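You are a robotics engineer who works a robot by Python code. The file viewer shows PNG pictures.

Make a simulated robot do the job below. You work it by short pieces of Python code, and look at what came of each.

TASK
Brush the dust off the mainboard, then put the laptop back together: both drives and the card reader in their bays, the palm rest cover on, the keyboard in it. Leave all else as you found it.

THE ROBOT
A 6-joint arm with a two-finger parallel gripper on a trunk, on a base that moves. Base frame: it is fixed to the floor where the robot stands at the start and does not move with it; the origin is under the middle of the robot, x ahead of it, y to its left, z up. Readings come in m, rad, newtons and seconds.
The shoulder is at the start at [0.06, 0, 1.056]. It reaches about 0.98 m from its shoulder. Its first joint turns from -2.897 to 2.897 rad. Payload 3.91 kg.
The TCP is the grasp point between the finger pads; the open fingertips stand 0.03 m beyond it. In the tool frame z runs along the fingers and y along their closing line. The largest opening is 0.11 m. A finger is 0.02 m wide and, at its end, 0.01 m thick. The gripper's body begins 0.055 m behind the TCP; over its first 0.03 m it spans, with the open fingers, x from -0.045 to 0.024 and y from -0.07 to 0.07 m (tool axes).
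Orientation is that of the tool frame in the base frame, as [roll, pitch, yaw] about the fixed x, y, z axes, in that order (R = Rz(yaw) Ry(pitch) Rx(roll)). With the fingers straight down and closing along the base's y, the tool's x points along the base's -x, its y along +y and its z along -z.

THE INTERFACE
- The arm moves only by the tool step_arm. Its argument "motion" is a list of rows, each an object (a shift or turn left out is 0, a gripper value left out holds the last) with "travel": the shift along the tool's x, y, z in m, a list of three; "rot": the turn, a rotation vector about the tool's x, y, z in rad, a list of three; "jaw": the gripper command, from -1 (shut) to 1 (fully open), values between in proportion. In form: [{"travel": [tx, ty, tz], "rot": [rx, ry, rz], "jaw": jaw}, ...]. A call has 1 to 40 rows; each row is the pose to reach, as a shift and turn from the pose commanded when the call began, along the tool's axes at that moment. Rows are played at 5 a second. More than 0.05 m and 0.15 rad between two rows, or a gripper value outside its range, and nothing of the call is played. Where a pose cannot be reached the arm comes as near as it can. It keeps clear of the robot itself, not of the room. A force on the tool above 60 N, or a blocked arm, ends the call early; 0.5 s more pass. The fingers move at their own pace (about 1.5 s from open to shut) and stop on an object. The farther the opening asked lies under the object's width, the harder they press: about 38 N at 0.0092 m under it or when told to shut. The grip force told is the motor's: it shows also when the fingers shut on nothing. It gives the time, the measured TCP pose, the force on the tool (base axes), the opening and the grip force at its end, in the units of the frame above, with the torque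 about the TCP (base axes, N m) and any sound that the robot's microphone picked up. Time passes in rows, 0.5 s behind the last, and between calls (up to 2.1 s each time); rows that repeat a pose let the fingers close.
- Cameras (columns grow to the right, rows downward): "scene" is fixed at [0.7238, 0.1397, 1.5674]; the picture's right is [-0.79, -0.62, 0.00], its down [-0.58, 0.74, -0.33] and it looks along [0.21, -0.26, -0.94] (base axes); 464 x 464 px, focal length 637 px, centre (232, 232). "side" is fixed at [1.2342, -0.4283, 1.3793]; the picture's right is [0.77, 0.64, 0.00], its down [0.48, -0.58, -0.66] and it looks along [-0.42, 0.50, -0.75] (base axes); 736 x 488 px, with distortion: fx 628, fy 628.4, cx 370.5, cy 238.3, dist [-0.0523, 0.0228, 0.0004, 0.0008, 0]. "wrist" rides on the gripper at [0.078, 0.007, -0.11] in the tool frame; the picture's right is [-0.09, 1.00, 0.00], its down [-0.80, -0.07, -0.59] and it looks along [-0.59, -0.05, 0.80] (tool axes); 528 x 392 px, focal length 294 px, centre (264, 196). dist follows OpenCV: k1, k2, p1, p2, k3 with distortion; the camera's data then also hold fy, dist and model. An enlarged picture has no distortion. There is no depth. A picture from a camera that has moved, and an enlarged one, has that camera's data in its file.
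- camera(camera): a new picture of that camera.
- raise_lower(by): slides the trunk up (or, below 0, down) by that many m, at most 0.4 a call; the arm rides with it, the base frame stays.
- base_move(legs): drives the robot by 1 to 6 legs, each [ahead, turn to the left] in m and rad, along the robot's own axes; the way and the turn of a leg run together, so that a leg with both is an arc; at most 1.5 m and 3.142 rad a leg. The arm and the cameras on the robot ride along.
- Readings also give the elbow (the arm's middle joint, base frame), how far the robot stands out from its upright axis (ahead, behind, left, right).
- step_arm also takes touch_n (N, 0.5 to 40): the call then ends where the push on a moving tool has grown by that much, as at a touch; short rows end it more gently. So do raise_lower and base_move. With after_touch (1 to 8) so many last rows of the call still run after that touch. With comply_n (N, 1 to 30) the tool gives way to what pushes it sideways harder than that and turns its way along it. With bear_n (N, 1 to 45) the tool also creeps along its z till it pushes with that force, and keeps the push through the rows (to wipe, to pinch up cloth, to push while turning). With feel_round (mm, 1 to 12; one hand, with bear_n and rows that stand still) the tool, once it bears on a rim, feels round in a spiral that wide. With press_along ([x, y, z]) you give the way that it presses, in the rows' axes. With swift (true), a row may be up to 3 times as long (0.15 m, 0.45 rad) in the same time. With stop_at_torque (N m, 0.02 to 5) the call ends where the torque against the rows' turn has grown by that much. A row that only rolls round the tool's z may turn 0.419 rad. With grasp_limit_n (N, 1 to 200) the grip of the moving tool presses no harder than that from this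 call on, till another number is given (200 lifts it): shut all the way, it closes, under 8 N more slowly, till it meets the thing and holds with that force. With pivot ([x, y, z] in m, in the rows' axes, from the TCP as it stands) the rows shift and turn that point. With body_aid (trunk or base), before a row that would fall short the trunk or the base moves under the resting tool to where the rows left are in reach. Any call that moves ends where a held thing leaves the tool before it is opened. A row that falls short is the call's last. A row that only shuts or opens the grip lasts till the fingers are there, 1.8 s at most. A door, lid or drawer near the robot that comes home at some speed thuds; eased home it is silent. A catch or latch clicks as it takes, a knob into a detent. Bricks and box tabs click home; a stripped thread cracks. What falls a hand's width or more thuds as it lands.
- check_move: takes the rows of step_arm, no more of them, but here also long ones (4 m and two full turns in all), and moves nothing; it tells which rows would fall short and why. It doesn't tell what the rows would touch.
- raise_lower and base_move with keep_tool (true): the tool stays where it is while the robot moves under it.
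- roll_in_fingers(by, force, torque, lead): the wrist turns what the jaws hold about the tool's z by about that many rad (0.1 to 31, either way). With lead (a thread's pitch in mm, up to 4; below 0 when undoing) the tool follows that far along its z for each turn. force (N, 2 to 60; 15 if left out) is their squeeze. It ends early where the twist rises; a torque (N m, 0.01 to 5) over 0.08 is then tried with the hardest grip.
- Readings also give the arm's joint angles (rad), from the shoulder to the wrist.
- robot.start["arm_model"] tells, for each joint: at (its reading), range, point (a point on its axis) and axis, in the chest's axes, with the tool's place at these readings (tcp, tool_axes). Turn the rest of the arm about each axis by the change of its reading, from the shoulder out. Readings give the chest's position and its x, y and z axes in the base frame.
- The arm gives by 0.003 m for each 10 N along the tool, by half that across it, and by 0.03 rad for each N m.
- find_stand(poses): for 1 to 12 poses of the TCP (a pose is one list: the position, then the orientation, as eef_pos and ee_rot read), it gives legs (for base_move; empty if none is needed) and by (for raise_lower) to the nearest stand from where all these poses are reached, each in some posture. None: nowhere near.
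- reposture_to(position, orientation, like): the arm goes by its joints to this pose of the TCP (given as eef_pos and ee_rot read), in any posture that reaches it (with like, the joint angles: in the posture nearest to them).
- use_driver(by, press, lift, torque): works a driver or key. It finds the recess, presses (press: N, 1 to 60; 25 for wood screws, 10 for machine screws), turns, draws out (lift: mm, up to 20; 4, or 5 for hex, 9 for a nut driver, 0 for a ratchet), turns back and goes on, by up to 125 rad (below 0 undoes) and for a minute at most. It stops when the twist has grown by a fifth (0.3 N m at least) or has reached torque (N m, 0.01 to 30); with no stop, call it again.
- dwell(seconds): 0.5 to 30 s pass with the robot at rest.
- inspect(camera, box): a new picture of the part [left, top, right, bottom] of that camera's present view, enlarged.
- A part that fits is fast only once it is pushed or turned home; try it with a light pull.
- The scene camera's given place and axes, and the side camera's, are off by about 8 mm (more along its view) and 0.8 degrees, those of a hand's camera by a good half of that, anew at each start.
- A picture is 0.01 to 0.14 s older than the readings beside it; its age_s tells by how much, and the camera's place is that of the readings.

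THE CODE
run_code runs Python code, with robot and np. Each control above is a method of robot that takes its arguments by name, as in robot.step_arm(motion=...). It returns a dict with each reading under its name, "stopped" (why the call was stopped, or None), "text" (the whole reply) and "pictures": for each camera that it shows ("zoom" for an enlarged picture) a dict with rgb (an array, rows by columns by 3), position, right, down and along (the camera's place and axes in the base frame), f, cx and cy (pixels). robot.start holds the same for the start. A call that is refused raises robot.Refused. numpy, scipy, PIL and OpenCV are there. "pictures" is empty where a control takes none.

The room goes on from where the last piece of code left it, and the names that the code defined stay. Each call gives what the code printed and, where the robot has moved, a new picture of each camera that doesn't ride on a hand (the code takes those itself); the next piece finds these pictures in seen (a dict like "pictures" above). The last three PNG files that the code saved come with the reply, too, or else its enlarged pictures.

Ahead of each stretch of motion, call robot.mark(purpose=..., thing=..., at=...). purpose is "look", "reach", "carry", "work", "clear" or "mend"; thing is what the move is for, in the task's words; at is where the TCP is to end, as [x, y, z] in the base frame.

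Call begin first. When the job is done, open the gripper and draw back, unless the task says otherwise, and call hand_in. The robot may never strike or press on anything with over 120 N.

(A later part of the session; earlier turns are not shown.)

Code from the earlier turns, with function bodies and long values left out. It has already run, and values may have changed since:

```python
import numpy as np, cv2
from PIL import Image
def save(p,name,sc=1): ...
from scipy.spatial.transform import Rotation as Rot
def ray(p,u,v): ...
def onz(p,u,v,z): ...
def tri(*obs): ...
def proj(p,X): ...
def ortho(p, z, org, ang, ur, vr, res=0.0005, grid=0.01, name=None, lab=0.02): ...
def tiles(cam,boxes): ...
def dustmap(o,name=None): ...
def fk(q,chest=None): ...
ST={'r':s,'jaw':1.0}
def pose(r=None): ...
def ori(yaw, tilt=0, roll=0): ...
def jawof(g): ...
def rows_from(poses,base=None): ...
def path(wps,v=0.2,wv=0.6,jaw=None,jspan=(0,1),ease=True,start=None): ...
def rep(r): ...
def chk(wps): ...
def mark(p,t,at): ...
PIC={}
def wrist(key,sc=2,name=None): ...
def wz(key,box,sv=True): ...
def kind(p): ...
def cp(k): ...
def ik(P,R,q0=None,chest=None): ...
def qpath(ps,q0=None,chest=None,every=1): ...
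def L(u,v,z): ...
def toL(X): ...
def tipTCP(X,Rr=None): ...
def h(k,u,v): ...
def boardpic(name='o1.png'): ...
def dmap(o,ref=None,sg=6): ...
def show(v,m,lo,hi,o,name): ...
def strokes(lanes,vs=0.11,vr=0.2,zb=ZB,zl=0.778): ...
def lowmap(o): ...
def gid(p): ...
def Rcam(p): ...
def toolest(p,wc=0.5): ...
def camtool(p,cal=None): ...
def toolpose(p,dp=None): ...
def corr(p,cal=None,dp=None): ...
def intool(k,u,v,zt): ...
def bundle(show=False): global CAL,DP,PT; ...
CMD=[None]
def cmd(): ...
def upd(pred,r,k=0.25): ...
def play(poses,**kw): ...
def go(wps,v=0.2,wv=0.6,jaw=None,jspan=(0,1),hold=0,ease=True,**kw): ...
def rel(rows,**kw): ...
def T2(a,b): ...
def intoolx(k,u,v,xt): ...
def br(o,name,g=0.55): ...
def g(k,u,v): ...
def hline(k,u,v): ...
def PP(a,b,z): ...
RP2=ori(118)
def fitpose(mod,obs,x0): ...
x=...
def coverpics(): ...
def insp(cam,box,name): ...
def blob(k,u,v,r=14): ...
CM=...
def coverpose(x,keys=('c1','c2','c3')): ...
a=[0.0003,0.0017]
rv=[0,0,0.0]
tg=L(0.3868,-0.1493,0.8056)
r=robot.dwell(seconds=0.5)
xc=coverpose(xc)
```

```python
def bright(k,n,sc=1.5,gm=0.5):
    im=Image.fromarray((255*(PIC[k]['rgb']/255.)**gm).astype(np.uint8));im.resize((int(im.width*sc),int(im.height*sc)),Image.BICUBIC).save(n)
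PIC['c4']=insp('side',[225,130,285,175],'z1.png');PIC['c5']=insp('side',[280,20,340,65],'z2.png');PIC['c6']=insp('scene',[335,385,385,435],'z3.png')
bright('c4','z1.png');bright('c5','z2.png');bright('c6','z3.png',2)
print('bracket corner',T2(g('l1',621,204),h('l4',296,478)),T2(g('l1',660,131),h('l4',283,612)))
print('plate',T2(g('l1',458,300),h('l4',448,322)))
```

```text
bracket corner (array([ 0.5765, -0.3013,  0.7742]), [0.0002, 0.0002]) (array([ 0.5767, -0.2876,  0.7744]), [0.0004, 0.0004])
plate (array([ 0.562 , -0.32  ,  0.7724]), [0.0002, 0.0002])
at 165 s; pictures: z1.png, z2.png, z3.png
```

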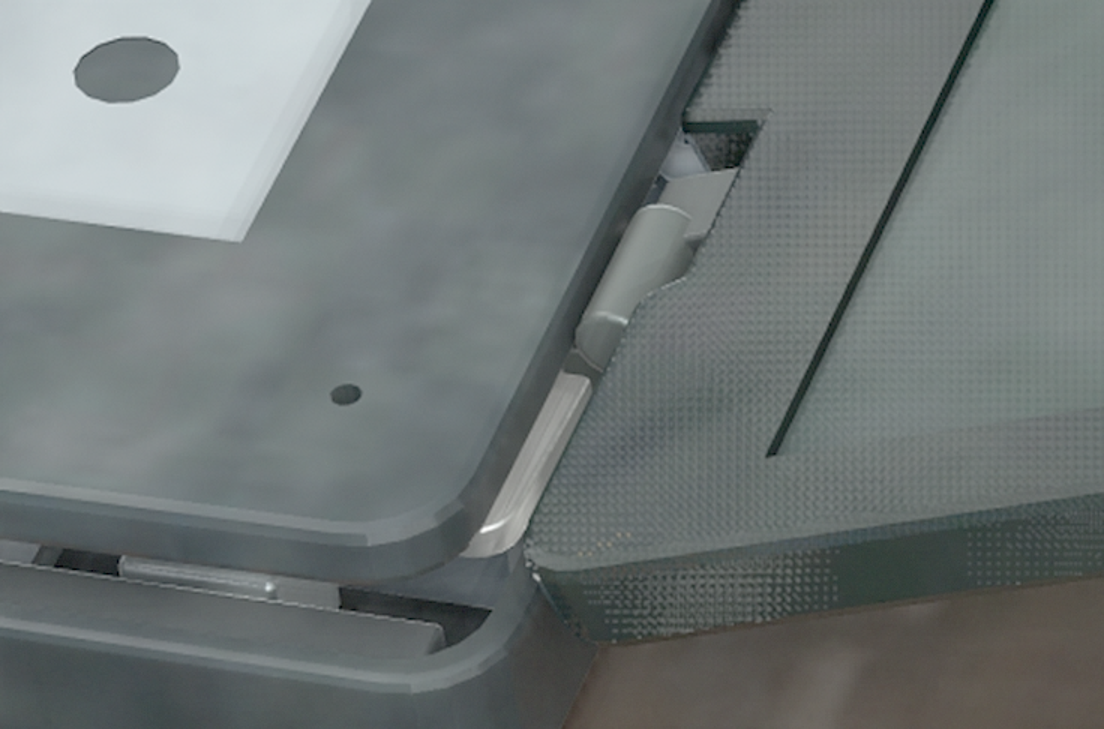

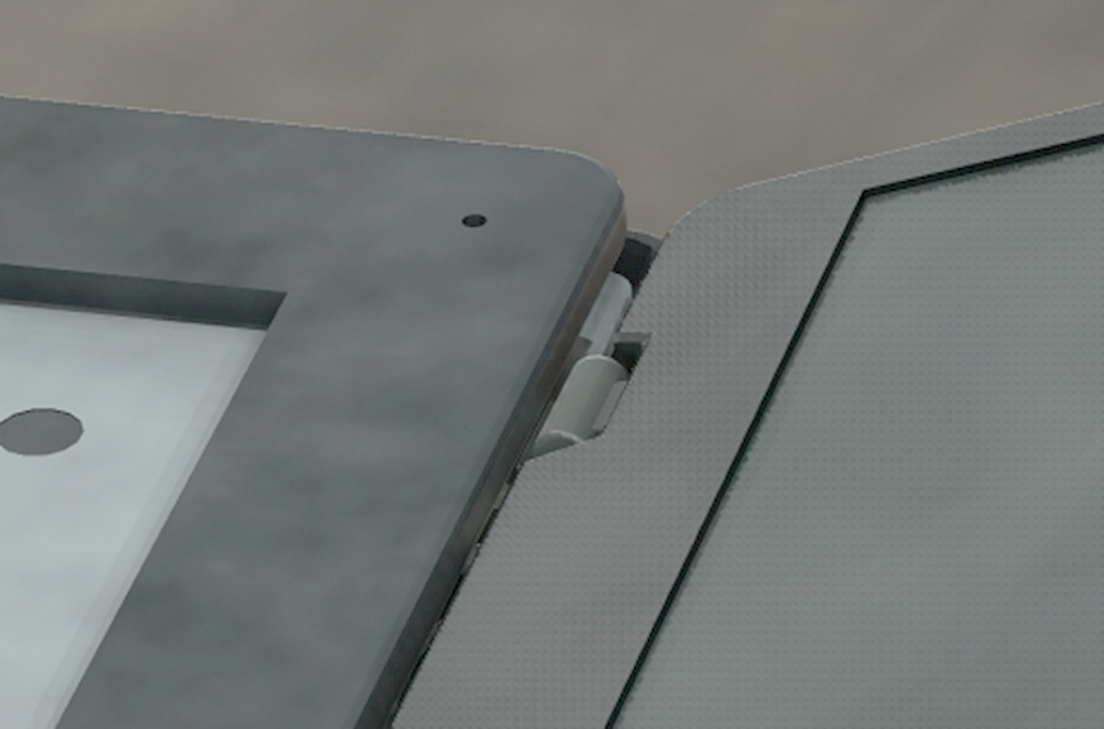

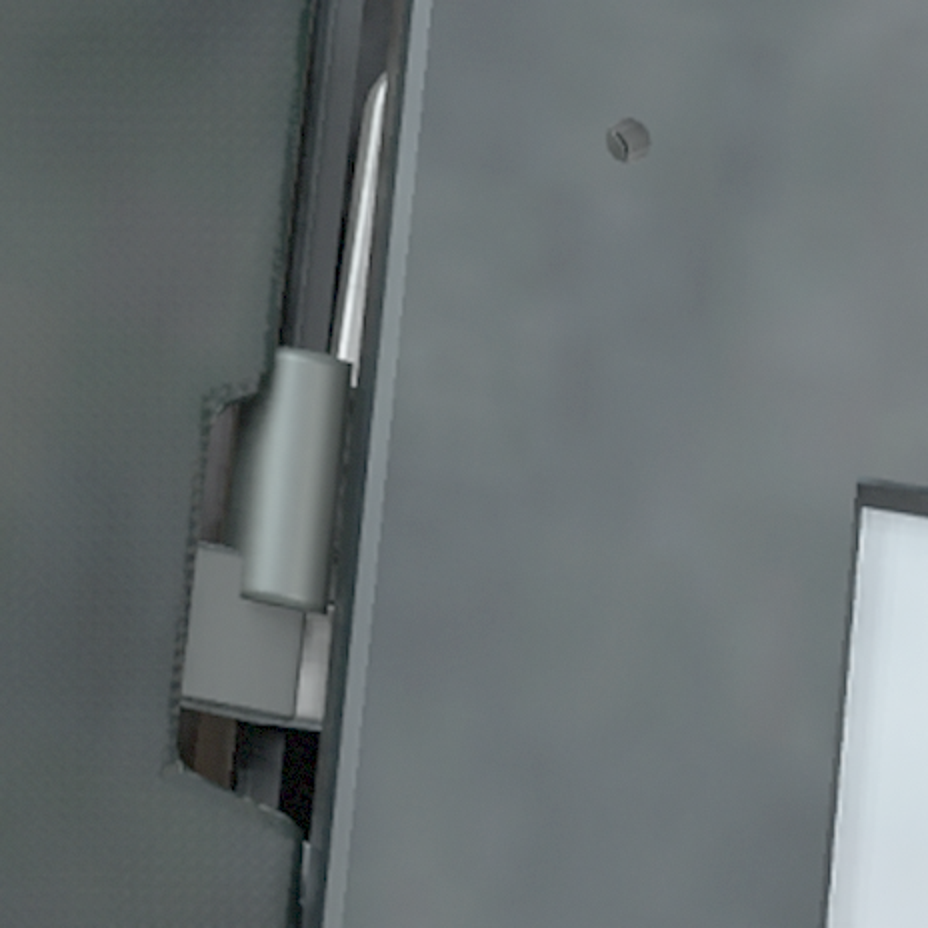

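```python
a=[0,0.0022]
r=rel([([0,0.0008,-0.001],),(a+[-0.001],),(a+[0.001],),(a+[0.0025],),(a+[0.004],),(a+[0.0055],),(a+[0.007],)],touch_n=7)
r=robot.dwell(seconds=0.5);rep(r);ST['r']=r
coverpics();xc[2]=pose()[0][2]-0.031;xc=coverpose(xc)
```

```text
t 166.2 pos [0.4113, 0.0487, 0.8065] rot [-3.137, 0.001, -1.082] F [-0.6, -0.4, -0.2] T [0.11, -0.17, 0.05] gap 0.0961 gf 36.9 stop stopped in row 5: the force on the tool changed by as much as was asked; the commanded pose now lies on the row's line, as far along as the tool got
   q [-0.122, 0.614, 0.0, 2.276, 0.01, 0.248, -1.944] chest [-0.0377, -0.0002, 1.0552]
   > joints allow a turn about the tool's z of: [4.887, -1.047]
   > stopped in row 5: the force on the tool changed by as much as was asked; the commanded pose now lies on the row's line, as far along as the tool got
   L [ 0.386  -0.1501  0.8065] cmdL [ 0.386  -0.1501  0.8065]
t 166.7 pos [0.4115, 0.0483, 0.8069] rot [-3.14, 0.001, -1.085] F [0.3, 0.0, 0.7] T [0.0, -0.53, -0.03] gap 0.0961 gf 37.4 stop None
   q [-0.122, 0.614, 0.0, 2.274, 0.009, 0.253, -1.944] chest [-0.0378, -0.0002, 1.0553]
   > mean force: [-0.18, -0.24, 0.37]
rms mm 0.05866528363607567 max 0.1908836461815722
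rms mm 0.058665283647088604 max 0.19088364966439825
30 origin [ 0.4485 -0.1494  0.7757] [-0.0163 -0.2329 28.1044]
  corner [ 0.3389 -0.3366  0.7798]
  corner [0.3382 0.0374 0.7797]
  corner [0.5744 0.0378 0.7807]
  corner [ 0.5751 -0.3362  0.7808]
at 167 s; pictures: scene, side, z1.png, z2.png, z3.png
```

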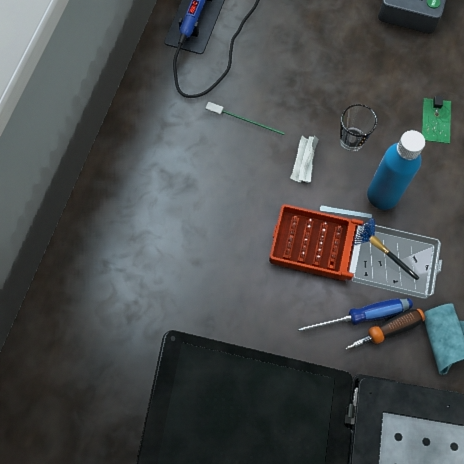

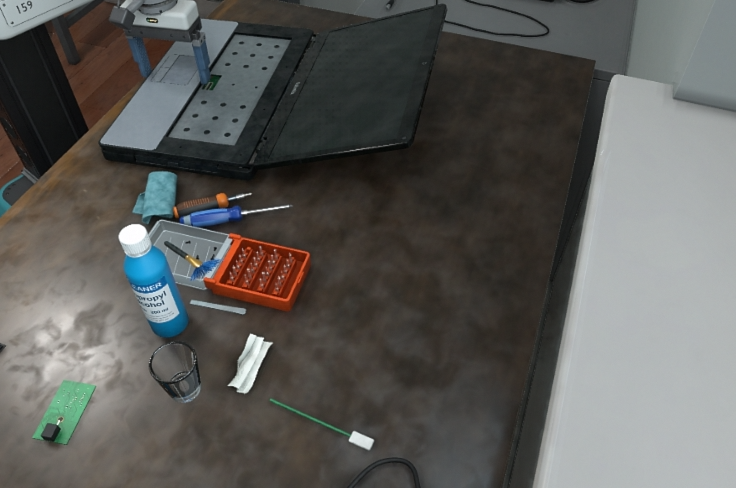

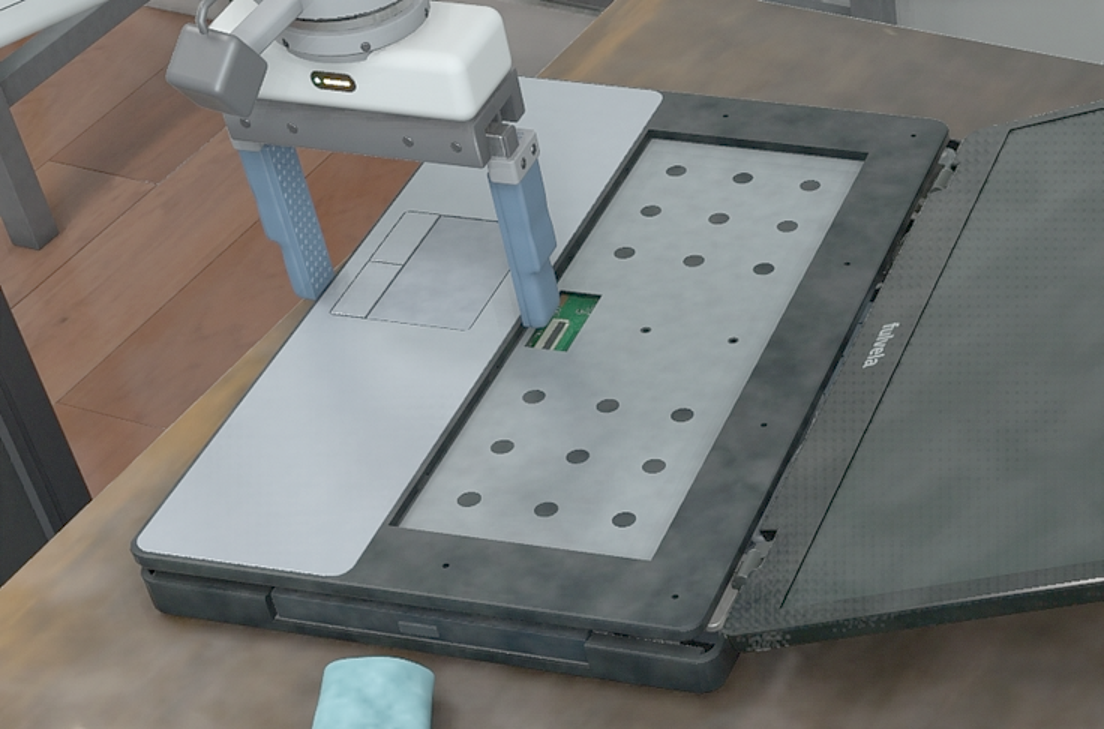

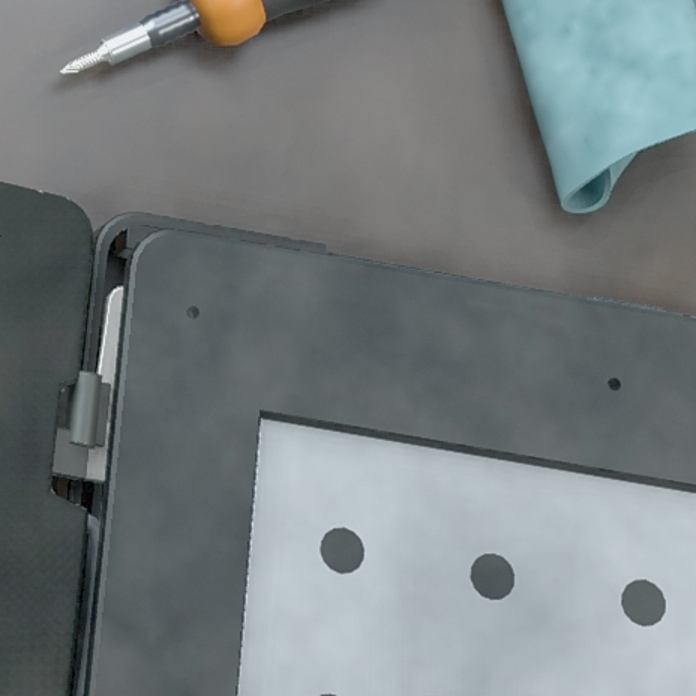

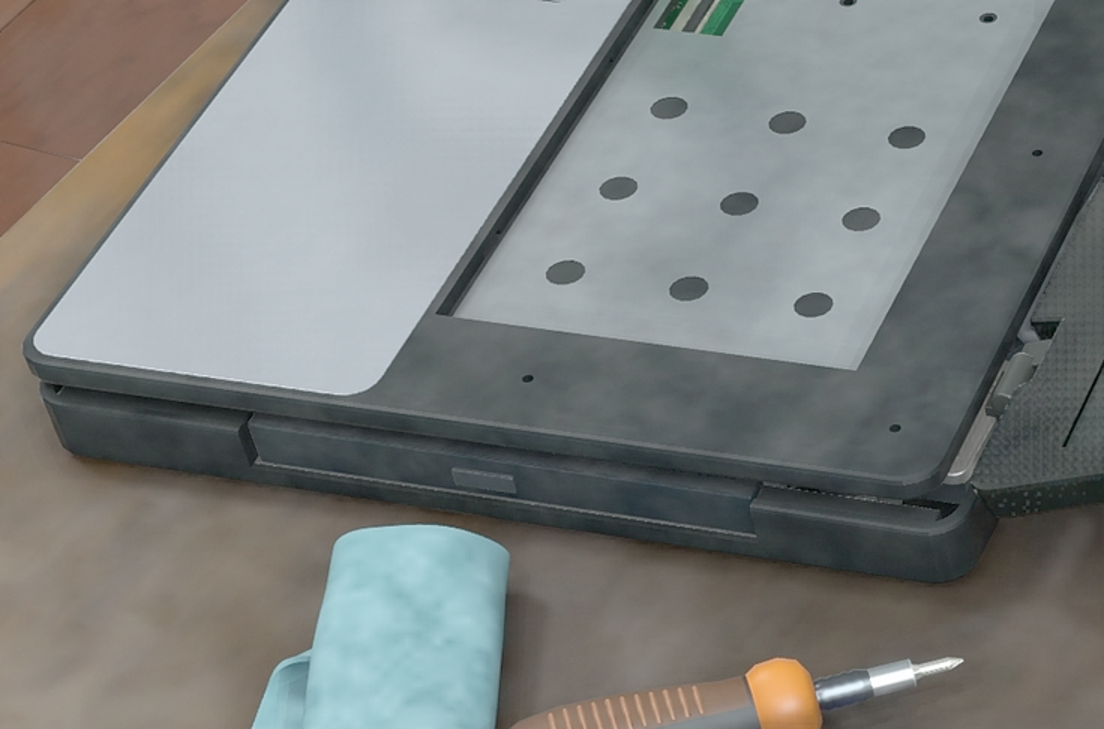

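```python
P,R=cmd()
mark('work','palm rest cover',P+R@[0,-0.0012,0.002])
a=[-0.0003,-0.0012]
r=rel([(a+[-0.0005],),(a+[0],)]+[(a+[0],)]*7,bear_n=20)
CMD[0]=(pose()[0],R)
coverpics();xc[2]=pose()[0][2]-0.031;xc=coverpose(xc)
```

```text
t 168.6 pos [0.4102, 0.0478, 0.8051] rot [-3.133, 0.002, -1.084] F [-1.6, -5.9, 16.6] T [0.1, -0.55, -0.02] gap 0.0961 gf 37.3 stop None
   q [-0.122, 0.618, 0.0, 2.272, 0.017, 0.246, -1.953] chest [-0.0385, -0.0008, 1.0557]
   > mean force: [-1.88, -4.39, 17.33]
   > joints allow a turn about the tool's z of: [4.887, -1.047]
   L [ 0.3846 -0.1504  0.8051] cmdL [ 0.3872 -0.1498  0.8065]
rms mm 0.059904367672972345 max 0.19565833547169514
rms mm 0.05990436766510383 max 0.1956583336024307
30 origin [ 0.4489 -0.1495  0.775 ] [-0.0915 -0.5773 28.0421]
  corner [ 0.339  -0.3365  0.7786]
  corner [0.3387 0.0375 0.778 ]
  corner [0.5749 0.0376 0.7804]
  corner [ 0.5751 -0.3364  0.781 ]
at 169 s; pictures: scene, side, z1.png, z2.png, z3.png
```

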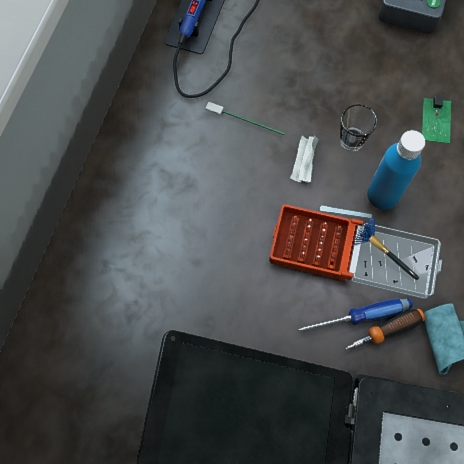

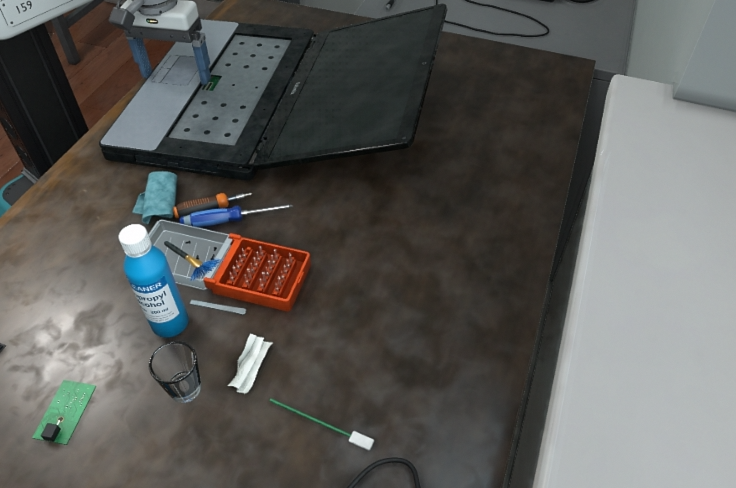

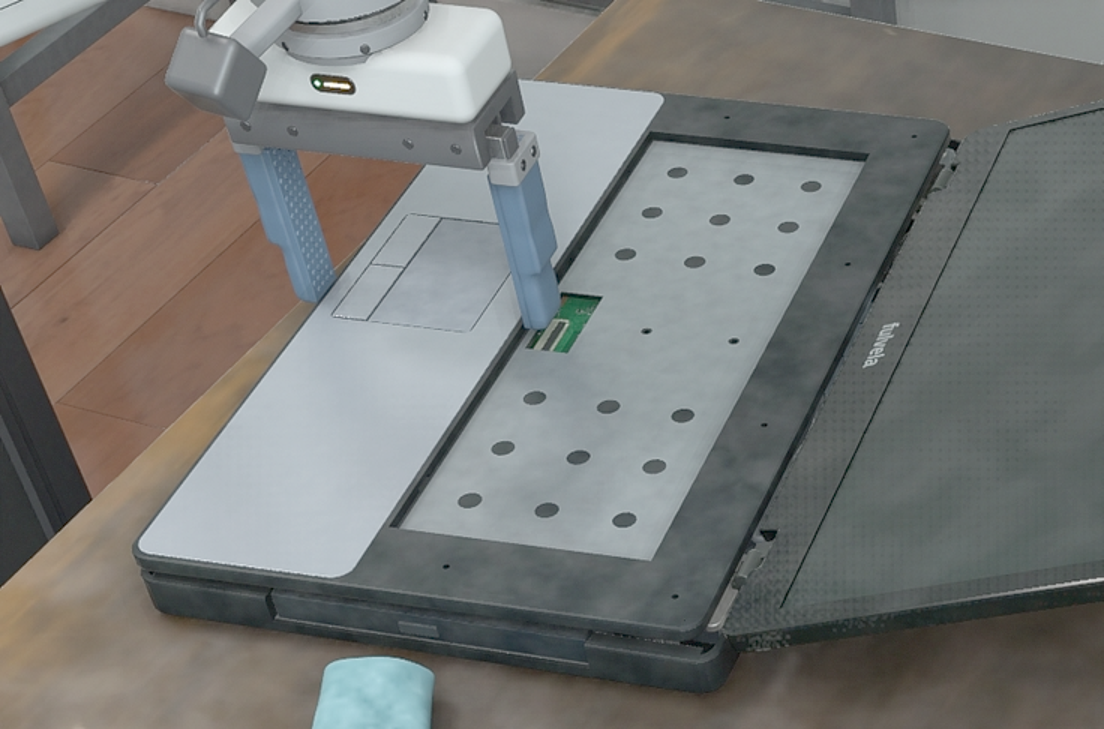

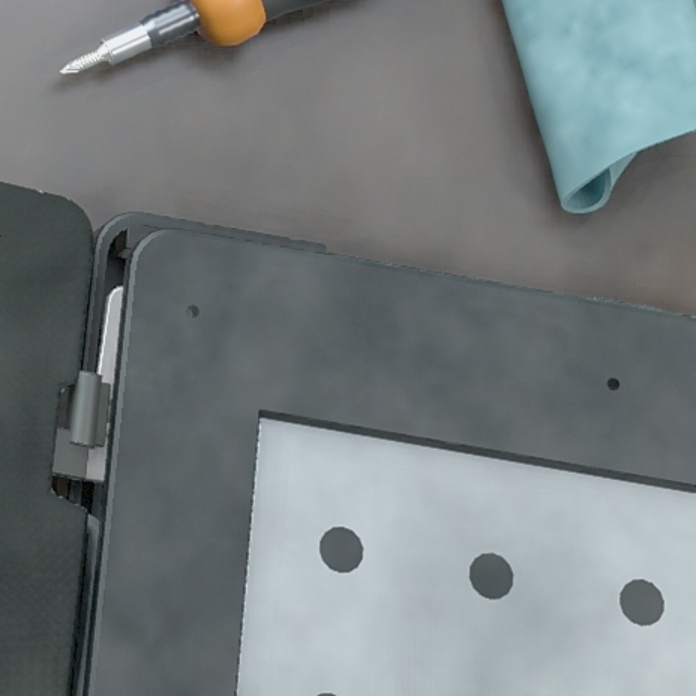

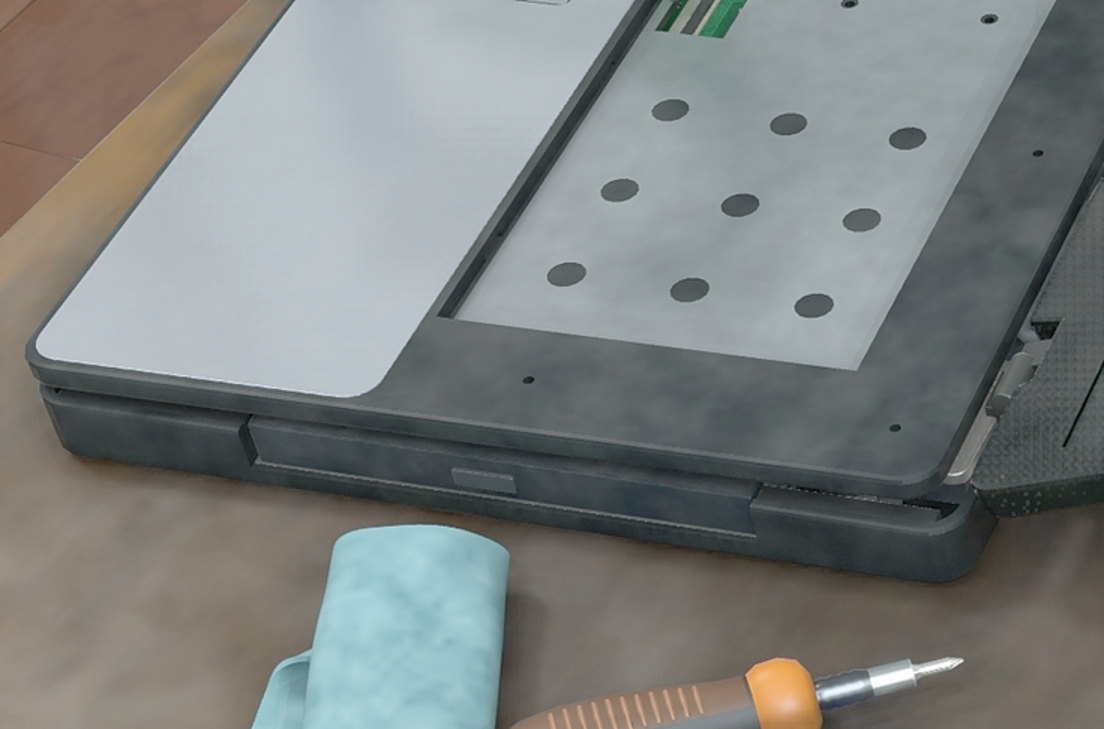

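```python
P,R=cmd()
mark('clear','palm rest cover',P+[0,0,0.012])
play([(P+[0,0,0.0003],R,None)])
rel([([0,0,0],None,jawof(0.103))])
e=L(0.492,-0.149,0.8055)
mark('work','palm rest cover',e)
go([(P+[0,0,0.014],RP2),(L(0.47,-0.149,0.822),RP2),(L(0.492,-0.149,0.811),RP2)],v=0.1,jaw=jawof(0.05),jspan=(0.2,0.9))
r=rel([([0,0,0],)]*14,bear_n=35)
CMD[0]=(pose()[0],RP2)
coverpics();xc=coverpose(xc)
```

```text
t 168.9 pos [0.4102, 0.0478, 0.8051] rot [-3.133, 0.002, -1.084] F [-1.8, -4.1, 17.8] T [0.05, -0.58, -0.06] gap 0.0961 gf 37.2 stop None
   q [-0.122, 0.618, 0.0, 2.272, 0.019, 0.246, -1.953] chest [-0.0385, -0.0008, 1.0557]
   > joints allow a turn about the tool's z of: [4.887, -1.047]
   L [ 0.3846 -0.1504  0.8051] cmdL [ 0.3846 -0.1504  0.8054]
t 170.4 pos [0.4123, 0.0487, 0.806] rot [-3.135, 0.002, -1.087] F [-0.5, -0.5, -0.3] T [-0.02, 0.0, -0.02] gap 0.1027 gf 0.0 stop None
   q [-0.122, 0.616, 0.0, 2.272, 0.016, 0.25, -1.948] chest [-0.0374, -0.0001, 1.0549]
   > mean force: [-0.36, 0.0, -0.63]
   > joints allow a turn about the tool's z of: [4.887, -1.047]
   L [ 0.3869 -0.1506  0.806 ] cmdL [ 0.3852 -0.1504  0.8055]
t 172.5 pos [0.5022, 0.0997, 0.8049] rot [3.126, -0.001, -1.085] F [-5.5, -2.8, 7.0] T [0.0, -0.03, -0.01] gap 0.049 gf 0.0 stop None
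   q [-0.206, 0.74, 0.0, 1.944, -0.01, 0.475, -1.84] chest [-0.0384, -0.0002, 1.0568]
   > joints allow a turn about the tool's z of: [4.887, -1.047]
   L [ 0.4902 -0.1477  0.8049] cmdL [ 0.492 -0.149  0.811]
t 175.4 pos [0.5038, 0.0997, 0.8055] rot [-3.134, -0.002, -1.085] F [-9.8, -5.7, 34.2] T [0.23, -0.47, -0.01] gap 0.0489 gf 0.1 stop None
   q [-0.204, 0.74, 0.0, 1.951, 0.0, 0.447, -1.85] chest [-0.0404, -0.0005, 1.0551]
   > mean force: [-9.09, -4.93, 32.53]
   > joints allow a turn about the tool's z of: [4.887, -1.047]
   L [ 0.4916 -0.1485  0.8055] cmdL [ 0.492 -0.149  0.811]
rms mm 1.65936699904974 max 11.195284708144927
rms mm 1.6712401822911271 max 11.221389018977142
30 origin [ 0.45   -0.1493  0.775 ] [-0.0395 -0.4604 27.779 ]
  corner [ 0.3393 -0.3359  0.7788]
  corner [0.3407 0.0381 0.7785]
  corner [0.5769 0.0372 0.7804]
  corner [ 0.5755 -0.3368  0.7807]
at 175 s; pictures: scene, side, z1.png, z2.png, z3.png
```

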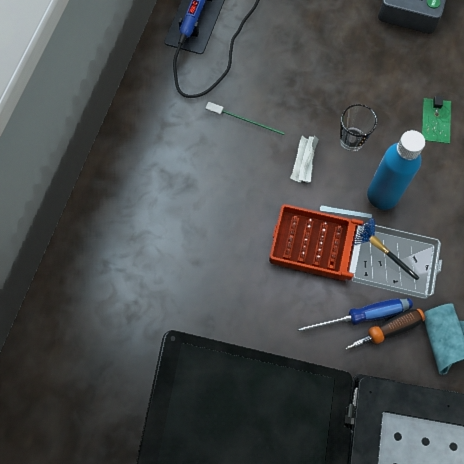

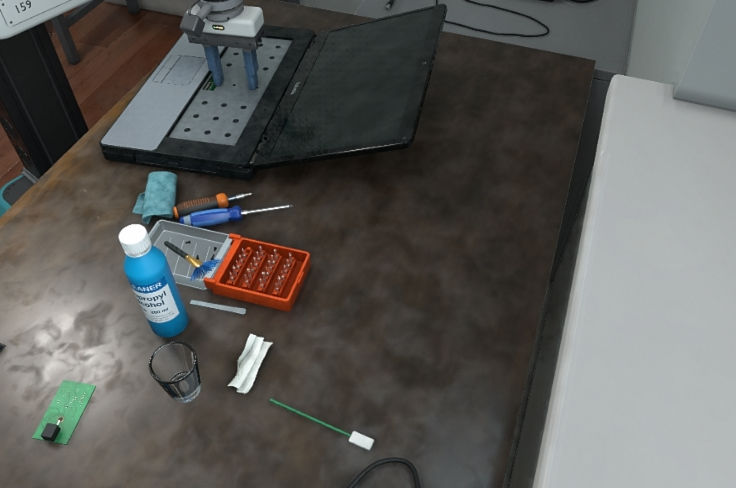

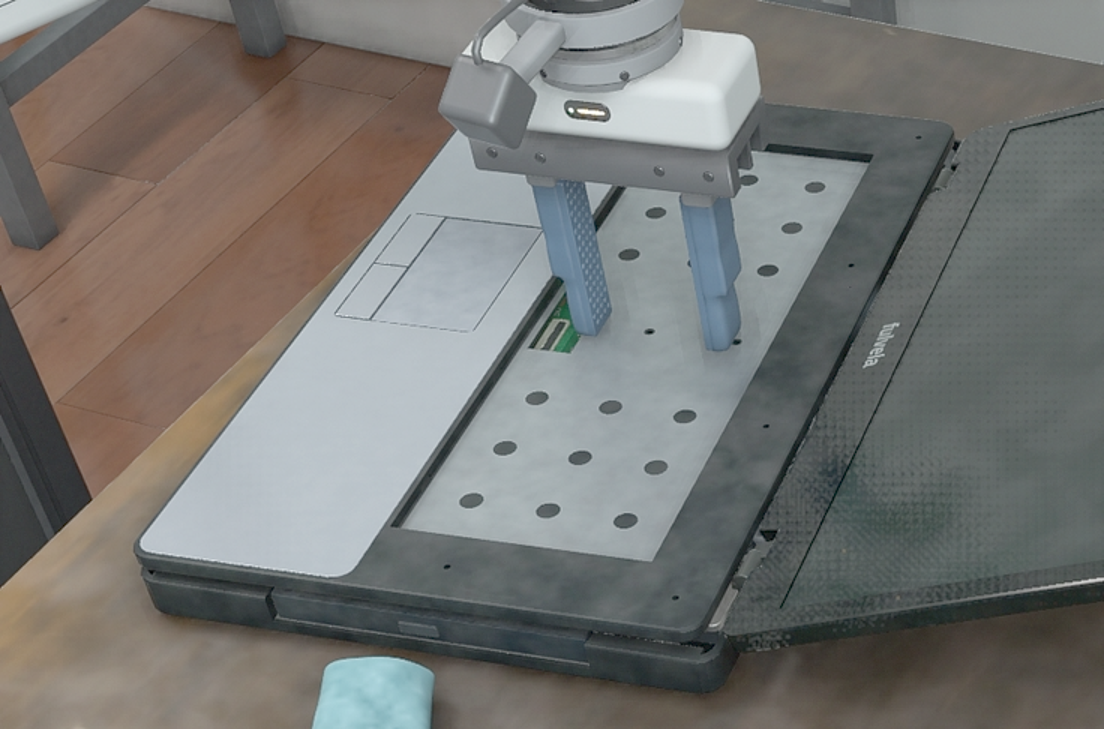

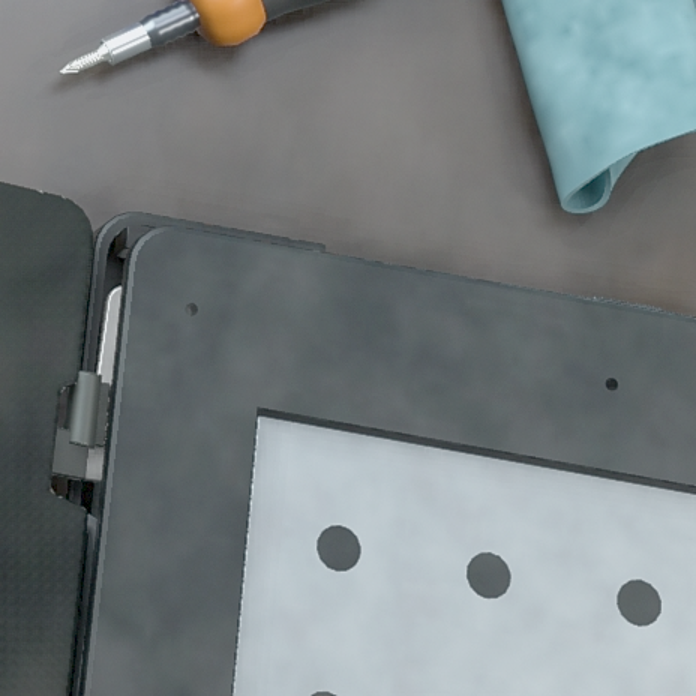

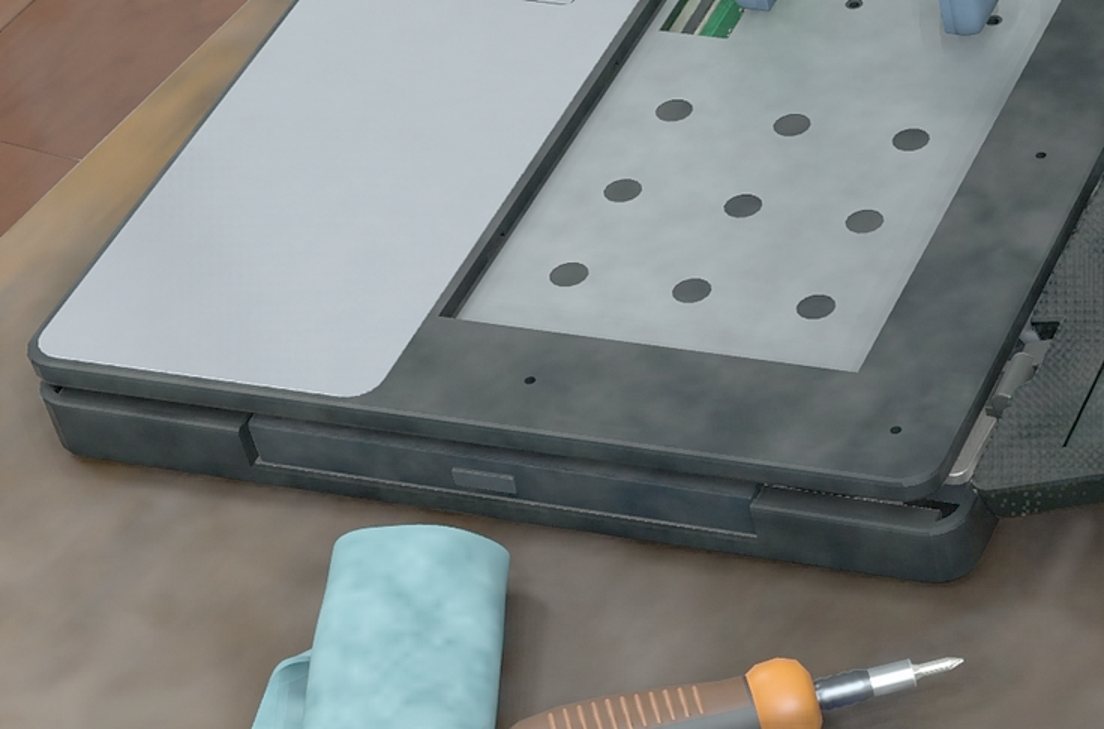

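```python
PIC['k1']=insp('side',[245,0,455,175],'z1.png');bright('k1','z1.png')
PIC['k2']=insp('scene',[130,315,400,464],'z2.png');bright('k2','z2.png',2)
PIC['k3']=insp('side',[215,5,335,70],'z3.png');bright('k3','z3.png')
```

```text
at 175 s; pictures: z1.png, z2.png, z3.png
```

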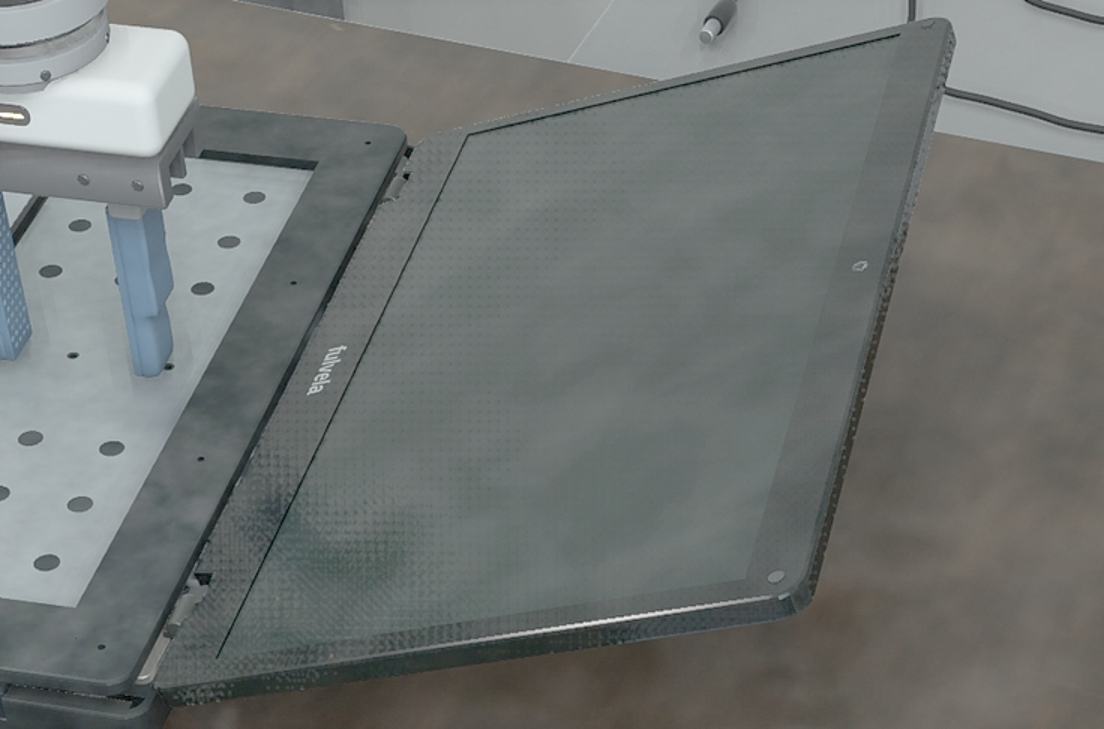

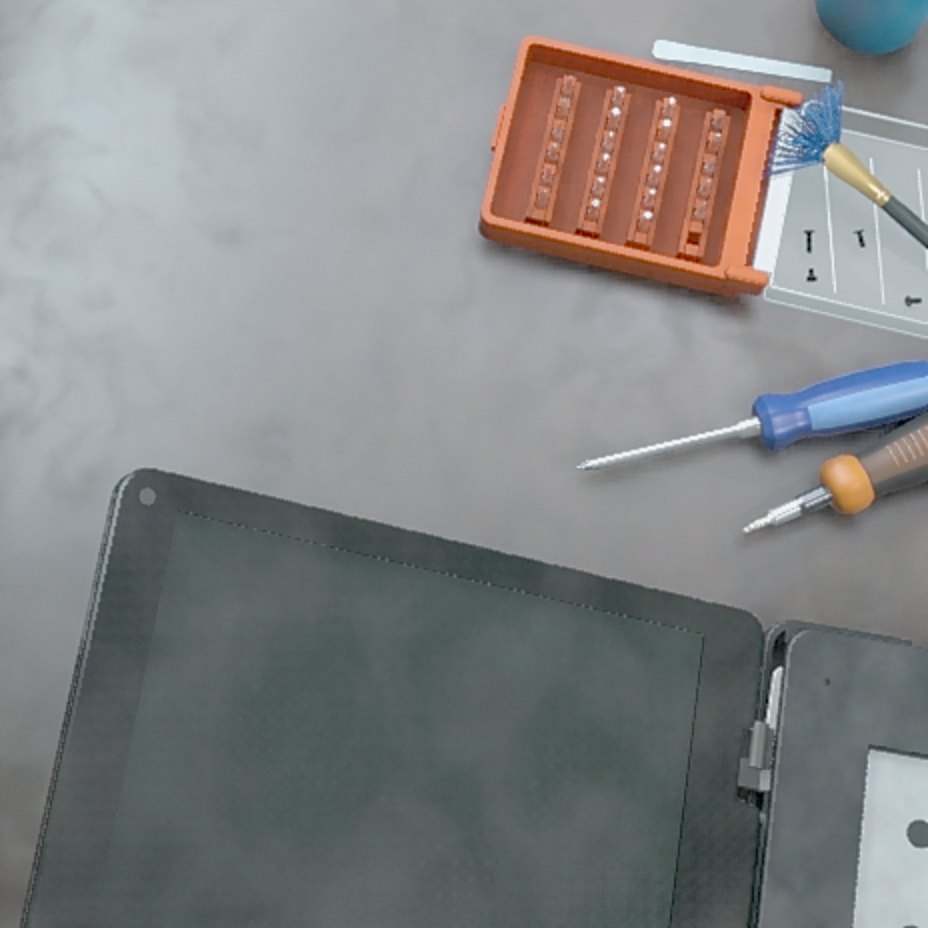

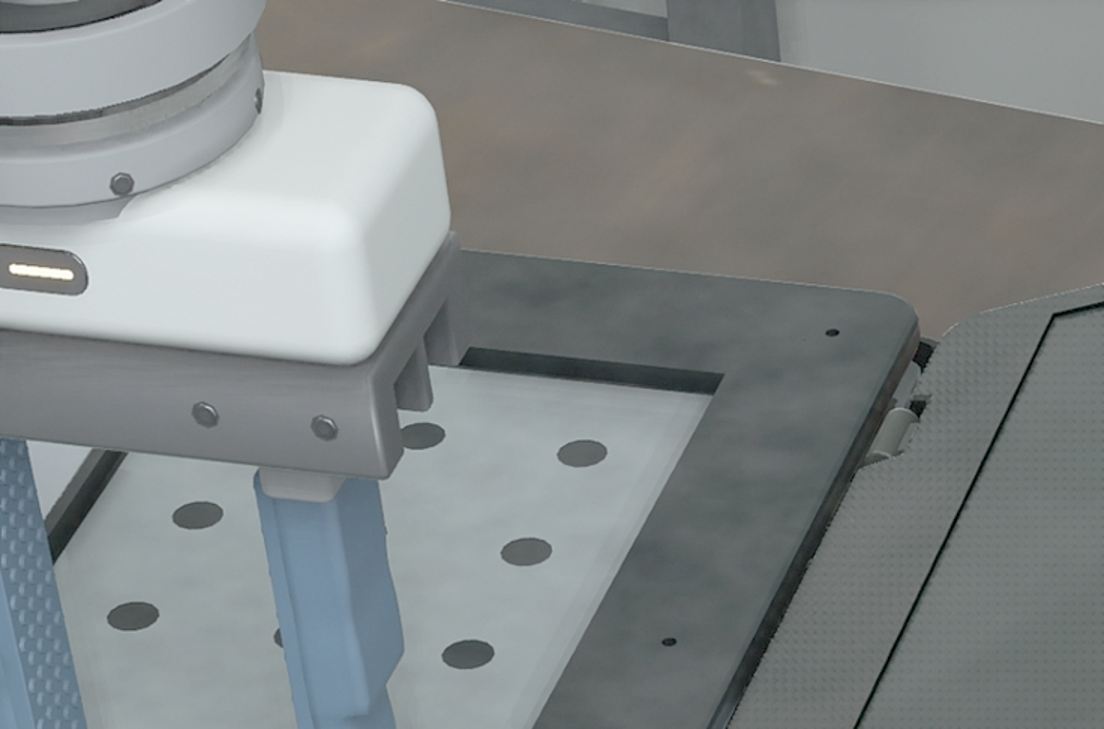

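```python
print(pose()); print(toL(pose()[0]))
```

```text
(array([0.5038, 0.0997, 0.8055]), array([[ 0.4669, -0.8843,  0.0076],
       [-0.8843, -0.4669,  0.0018],
       [ 0.002 , -0.0076, -1.    ]]))
[ 0.4916 -0.1485  0.8055]
at 175 s; pictures: none, as the robot has not moved
```

```python
wrist('n0')
p=robot.camera(camera='side')['pictures']['side'];PIC['n0s']=p;save(p,'n0s.png',2)
p=robot.camera(camera='scene')['pictures']['scene'];PIC['n0c']=p;save(p,'n0c.png',2)
print(ST['r']['text'])
```

```text
t: 175.4
eef_pos: [0.5038, 0.0997, 0.8055]
ee_rot: [-3.134, -0.002, -1.085]
wrist_force: [-9.8, -5.7, 34.2]
mean force: [-9.09, -4.93, 32.53]
ft_torque: [0.23, -0.47, -0.01]
finger_gap: 0.0489
grip_force: 0.1
joint angles: [-0.204, 0.74, 0.0, 1.951, 0.0, 0.447, -1.85]
elbow: [0.3164, 0.061, 1.324]
joints allow a turn about the tool's z of: [4.887, -1.047]
trunk travel left (down, up): [-0.48, 0.13]
robot x, y, heading: [-0.039, 0.0019, 0.001]
stands out: [0.602, 0.26, 0.263, 0.263]
chest position: [-0.0404, -0.0005, 1.0551]
chest axes: [[1.0, -0.0001, 0.003], [0.0001, 1.0, 0.0008], [-0.003, -0.0008, 1.0]]
at 175 s; pictures: n0.png, n0s.png, n0c.png
```

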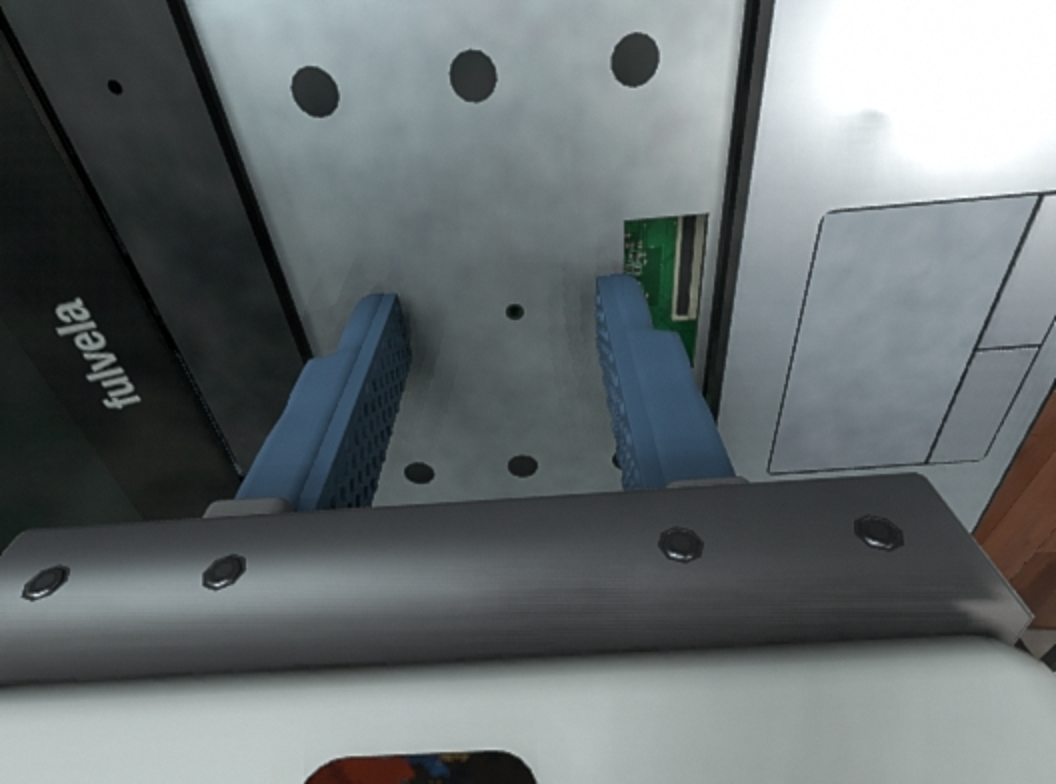

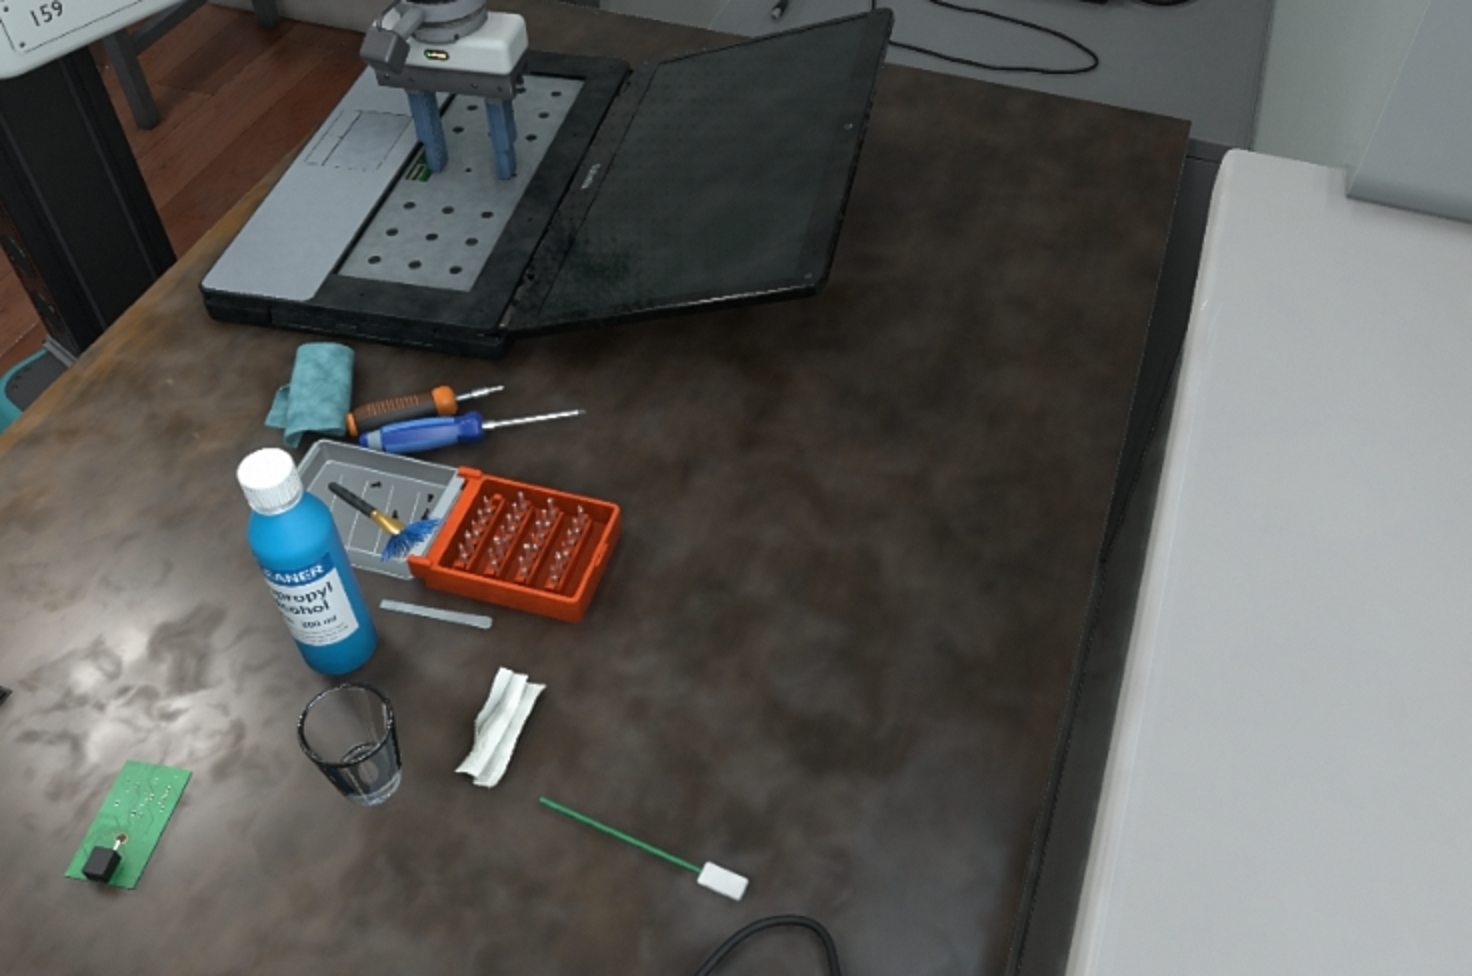

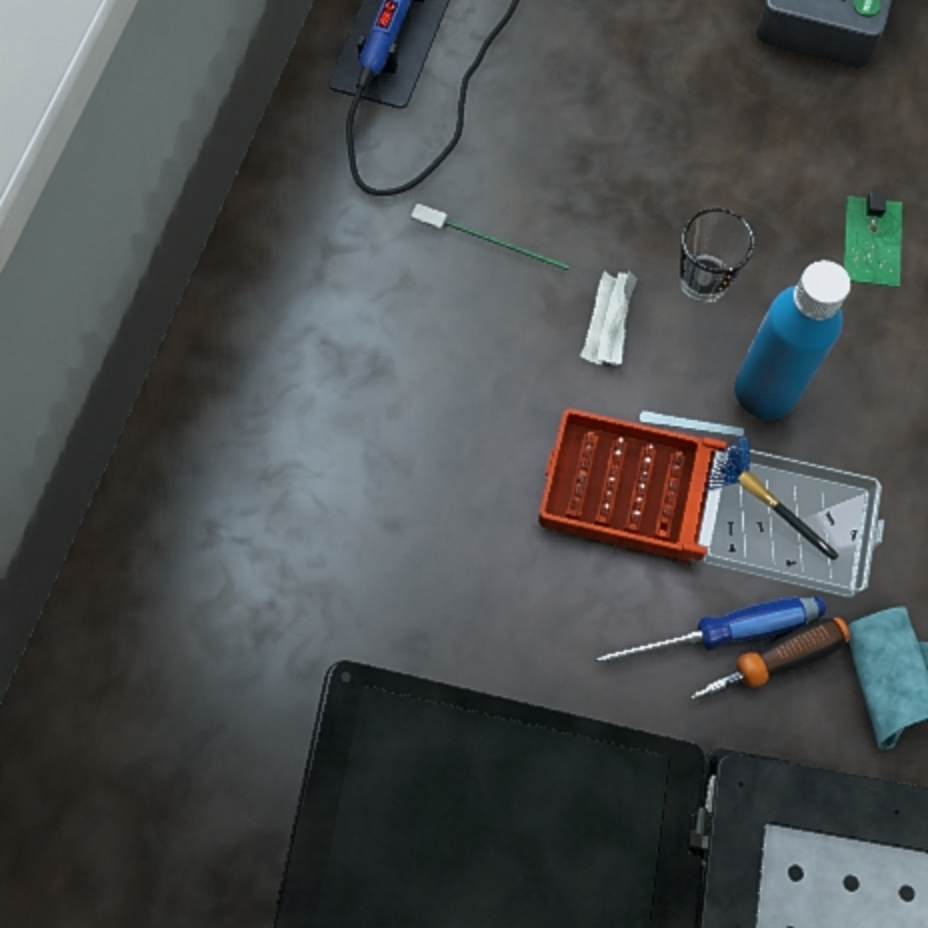

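```python
def zs(cam,box,key,gam=0.5,sc=1.5):
    PIC[key]=insp(cam,box,key+'.png')
    im=Image.fromarray((255*(PIC[key]['rgb']/255.)**gam).astype(np.uint8));im.resize((int(im.width*sc),int(im.height*sc)),Image.BICUBIC).save(key+'.png')
    print(key,PIC[key]['rgb'].shape)
zs('side',[90,115,190,182],'e1');zs('side',[190,120,290,187],'e2');zs('scene',[325,360,405,440],'e3',sc=2)
```

```text
e1 (486, 736, 3)
e2 (486, 736, 3)
e3 (464, 464, 3)
at 175 s; pictures: e1.png, e2.png, e3.png
```

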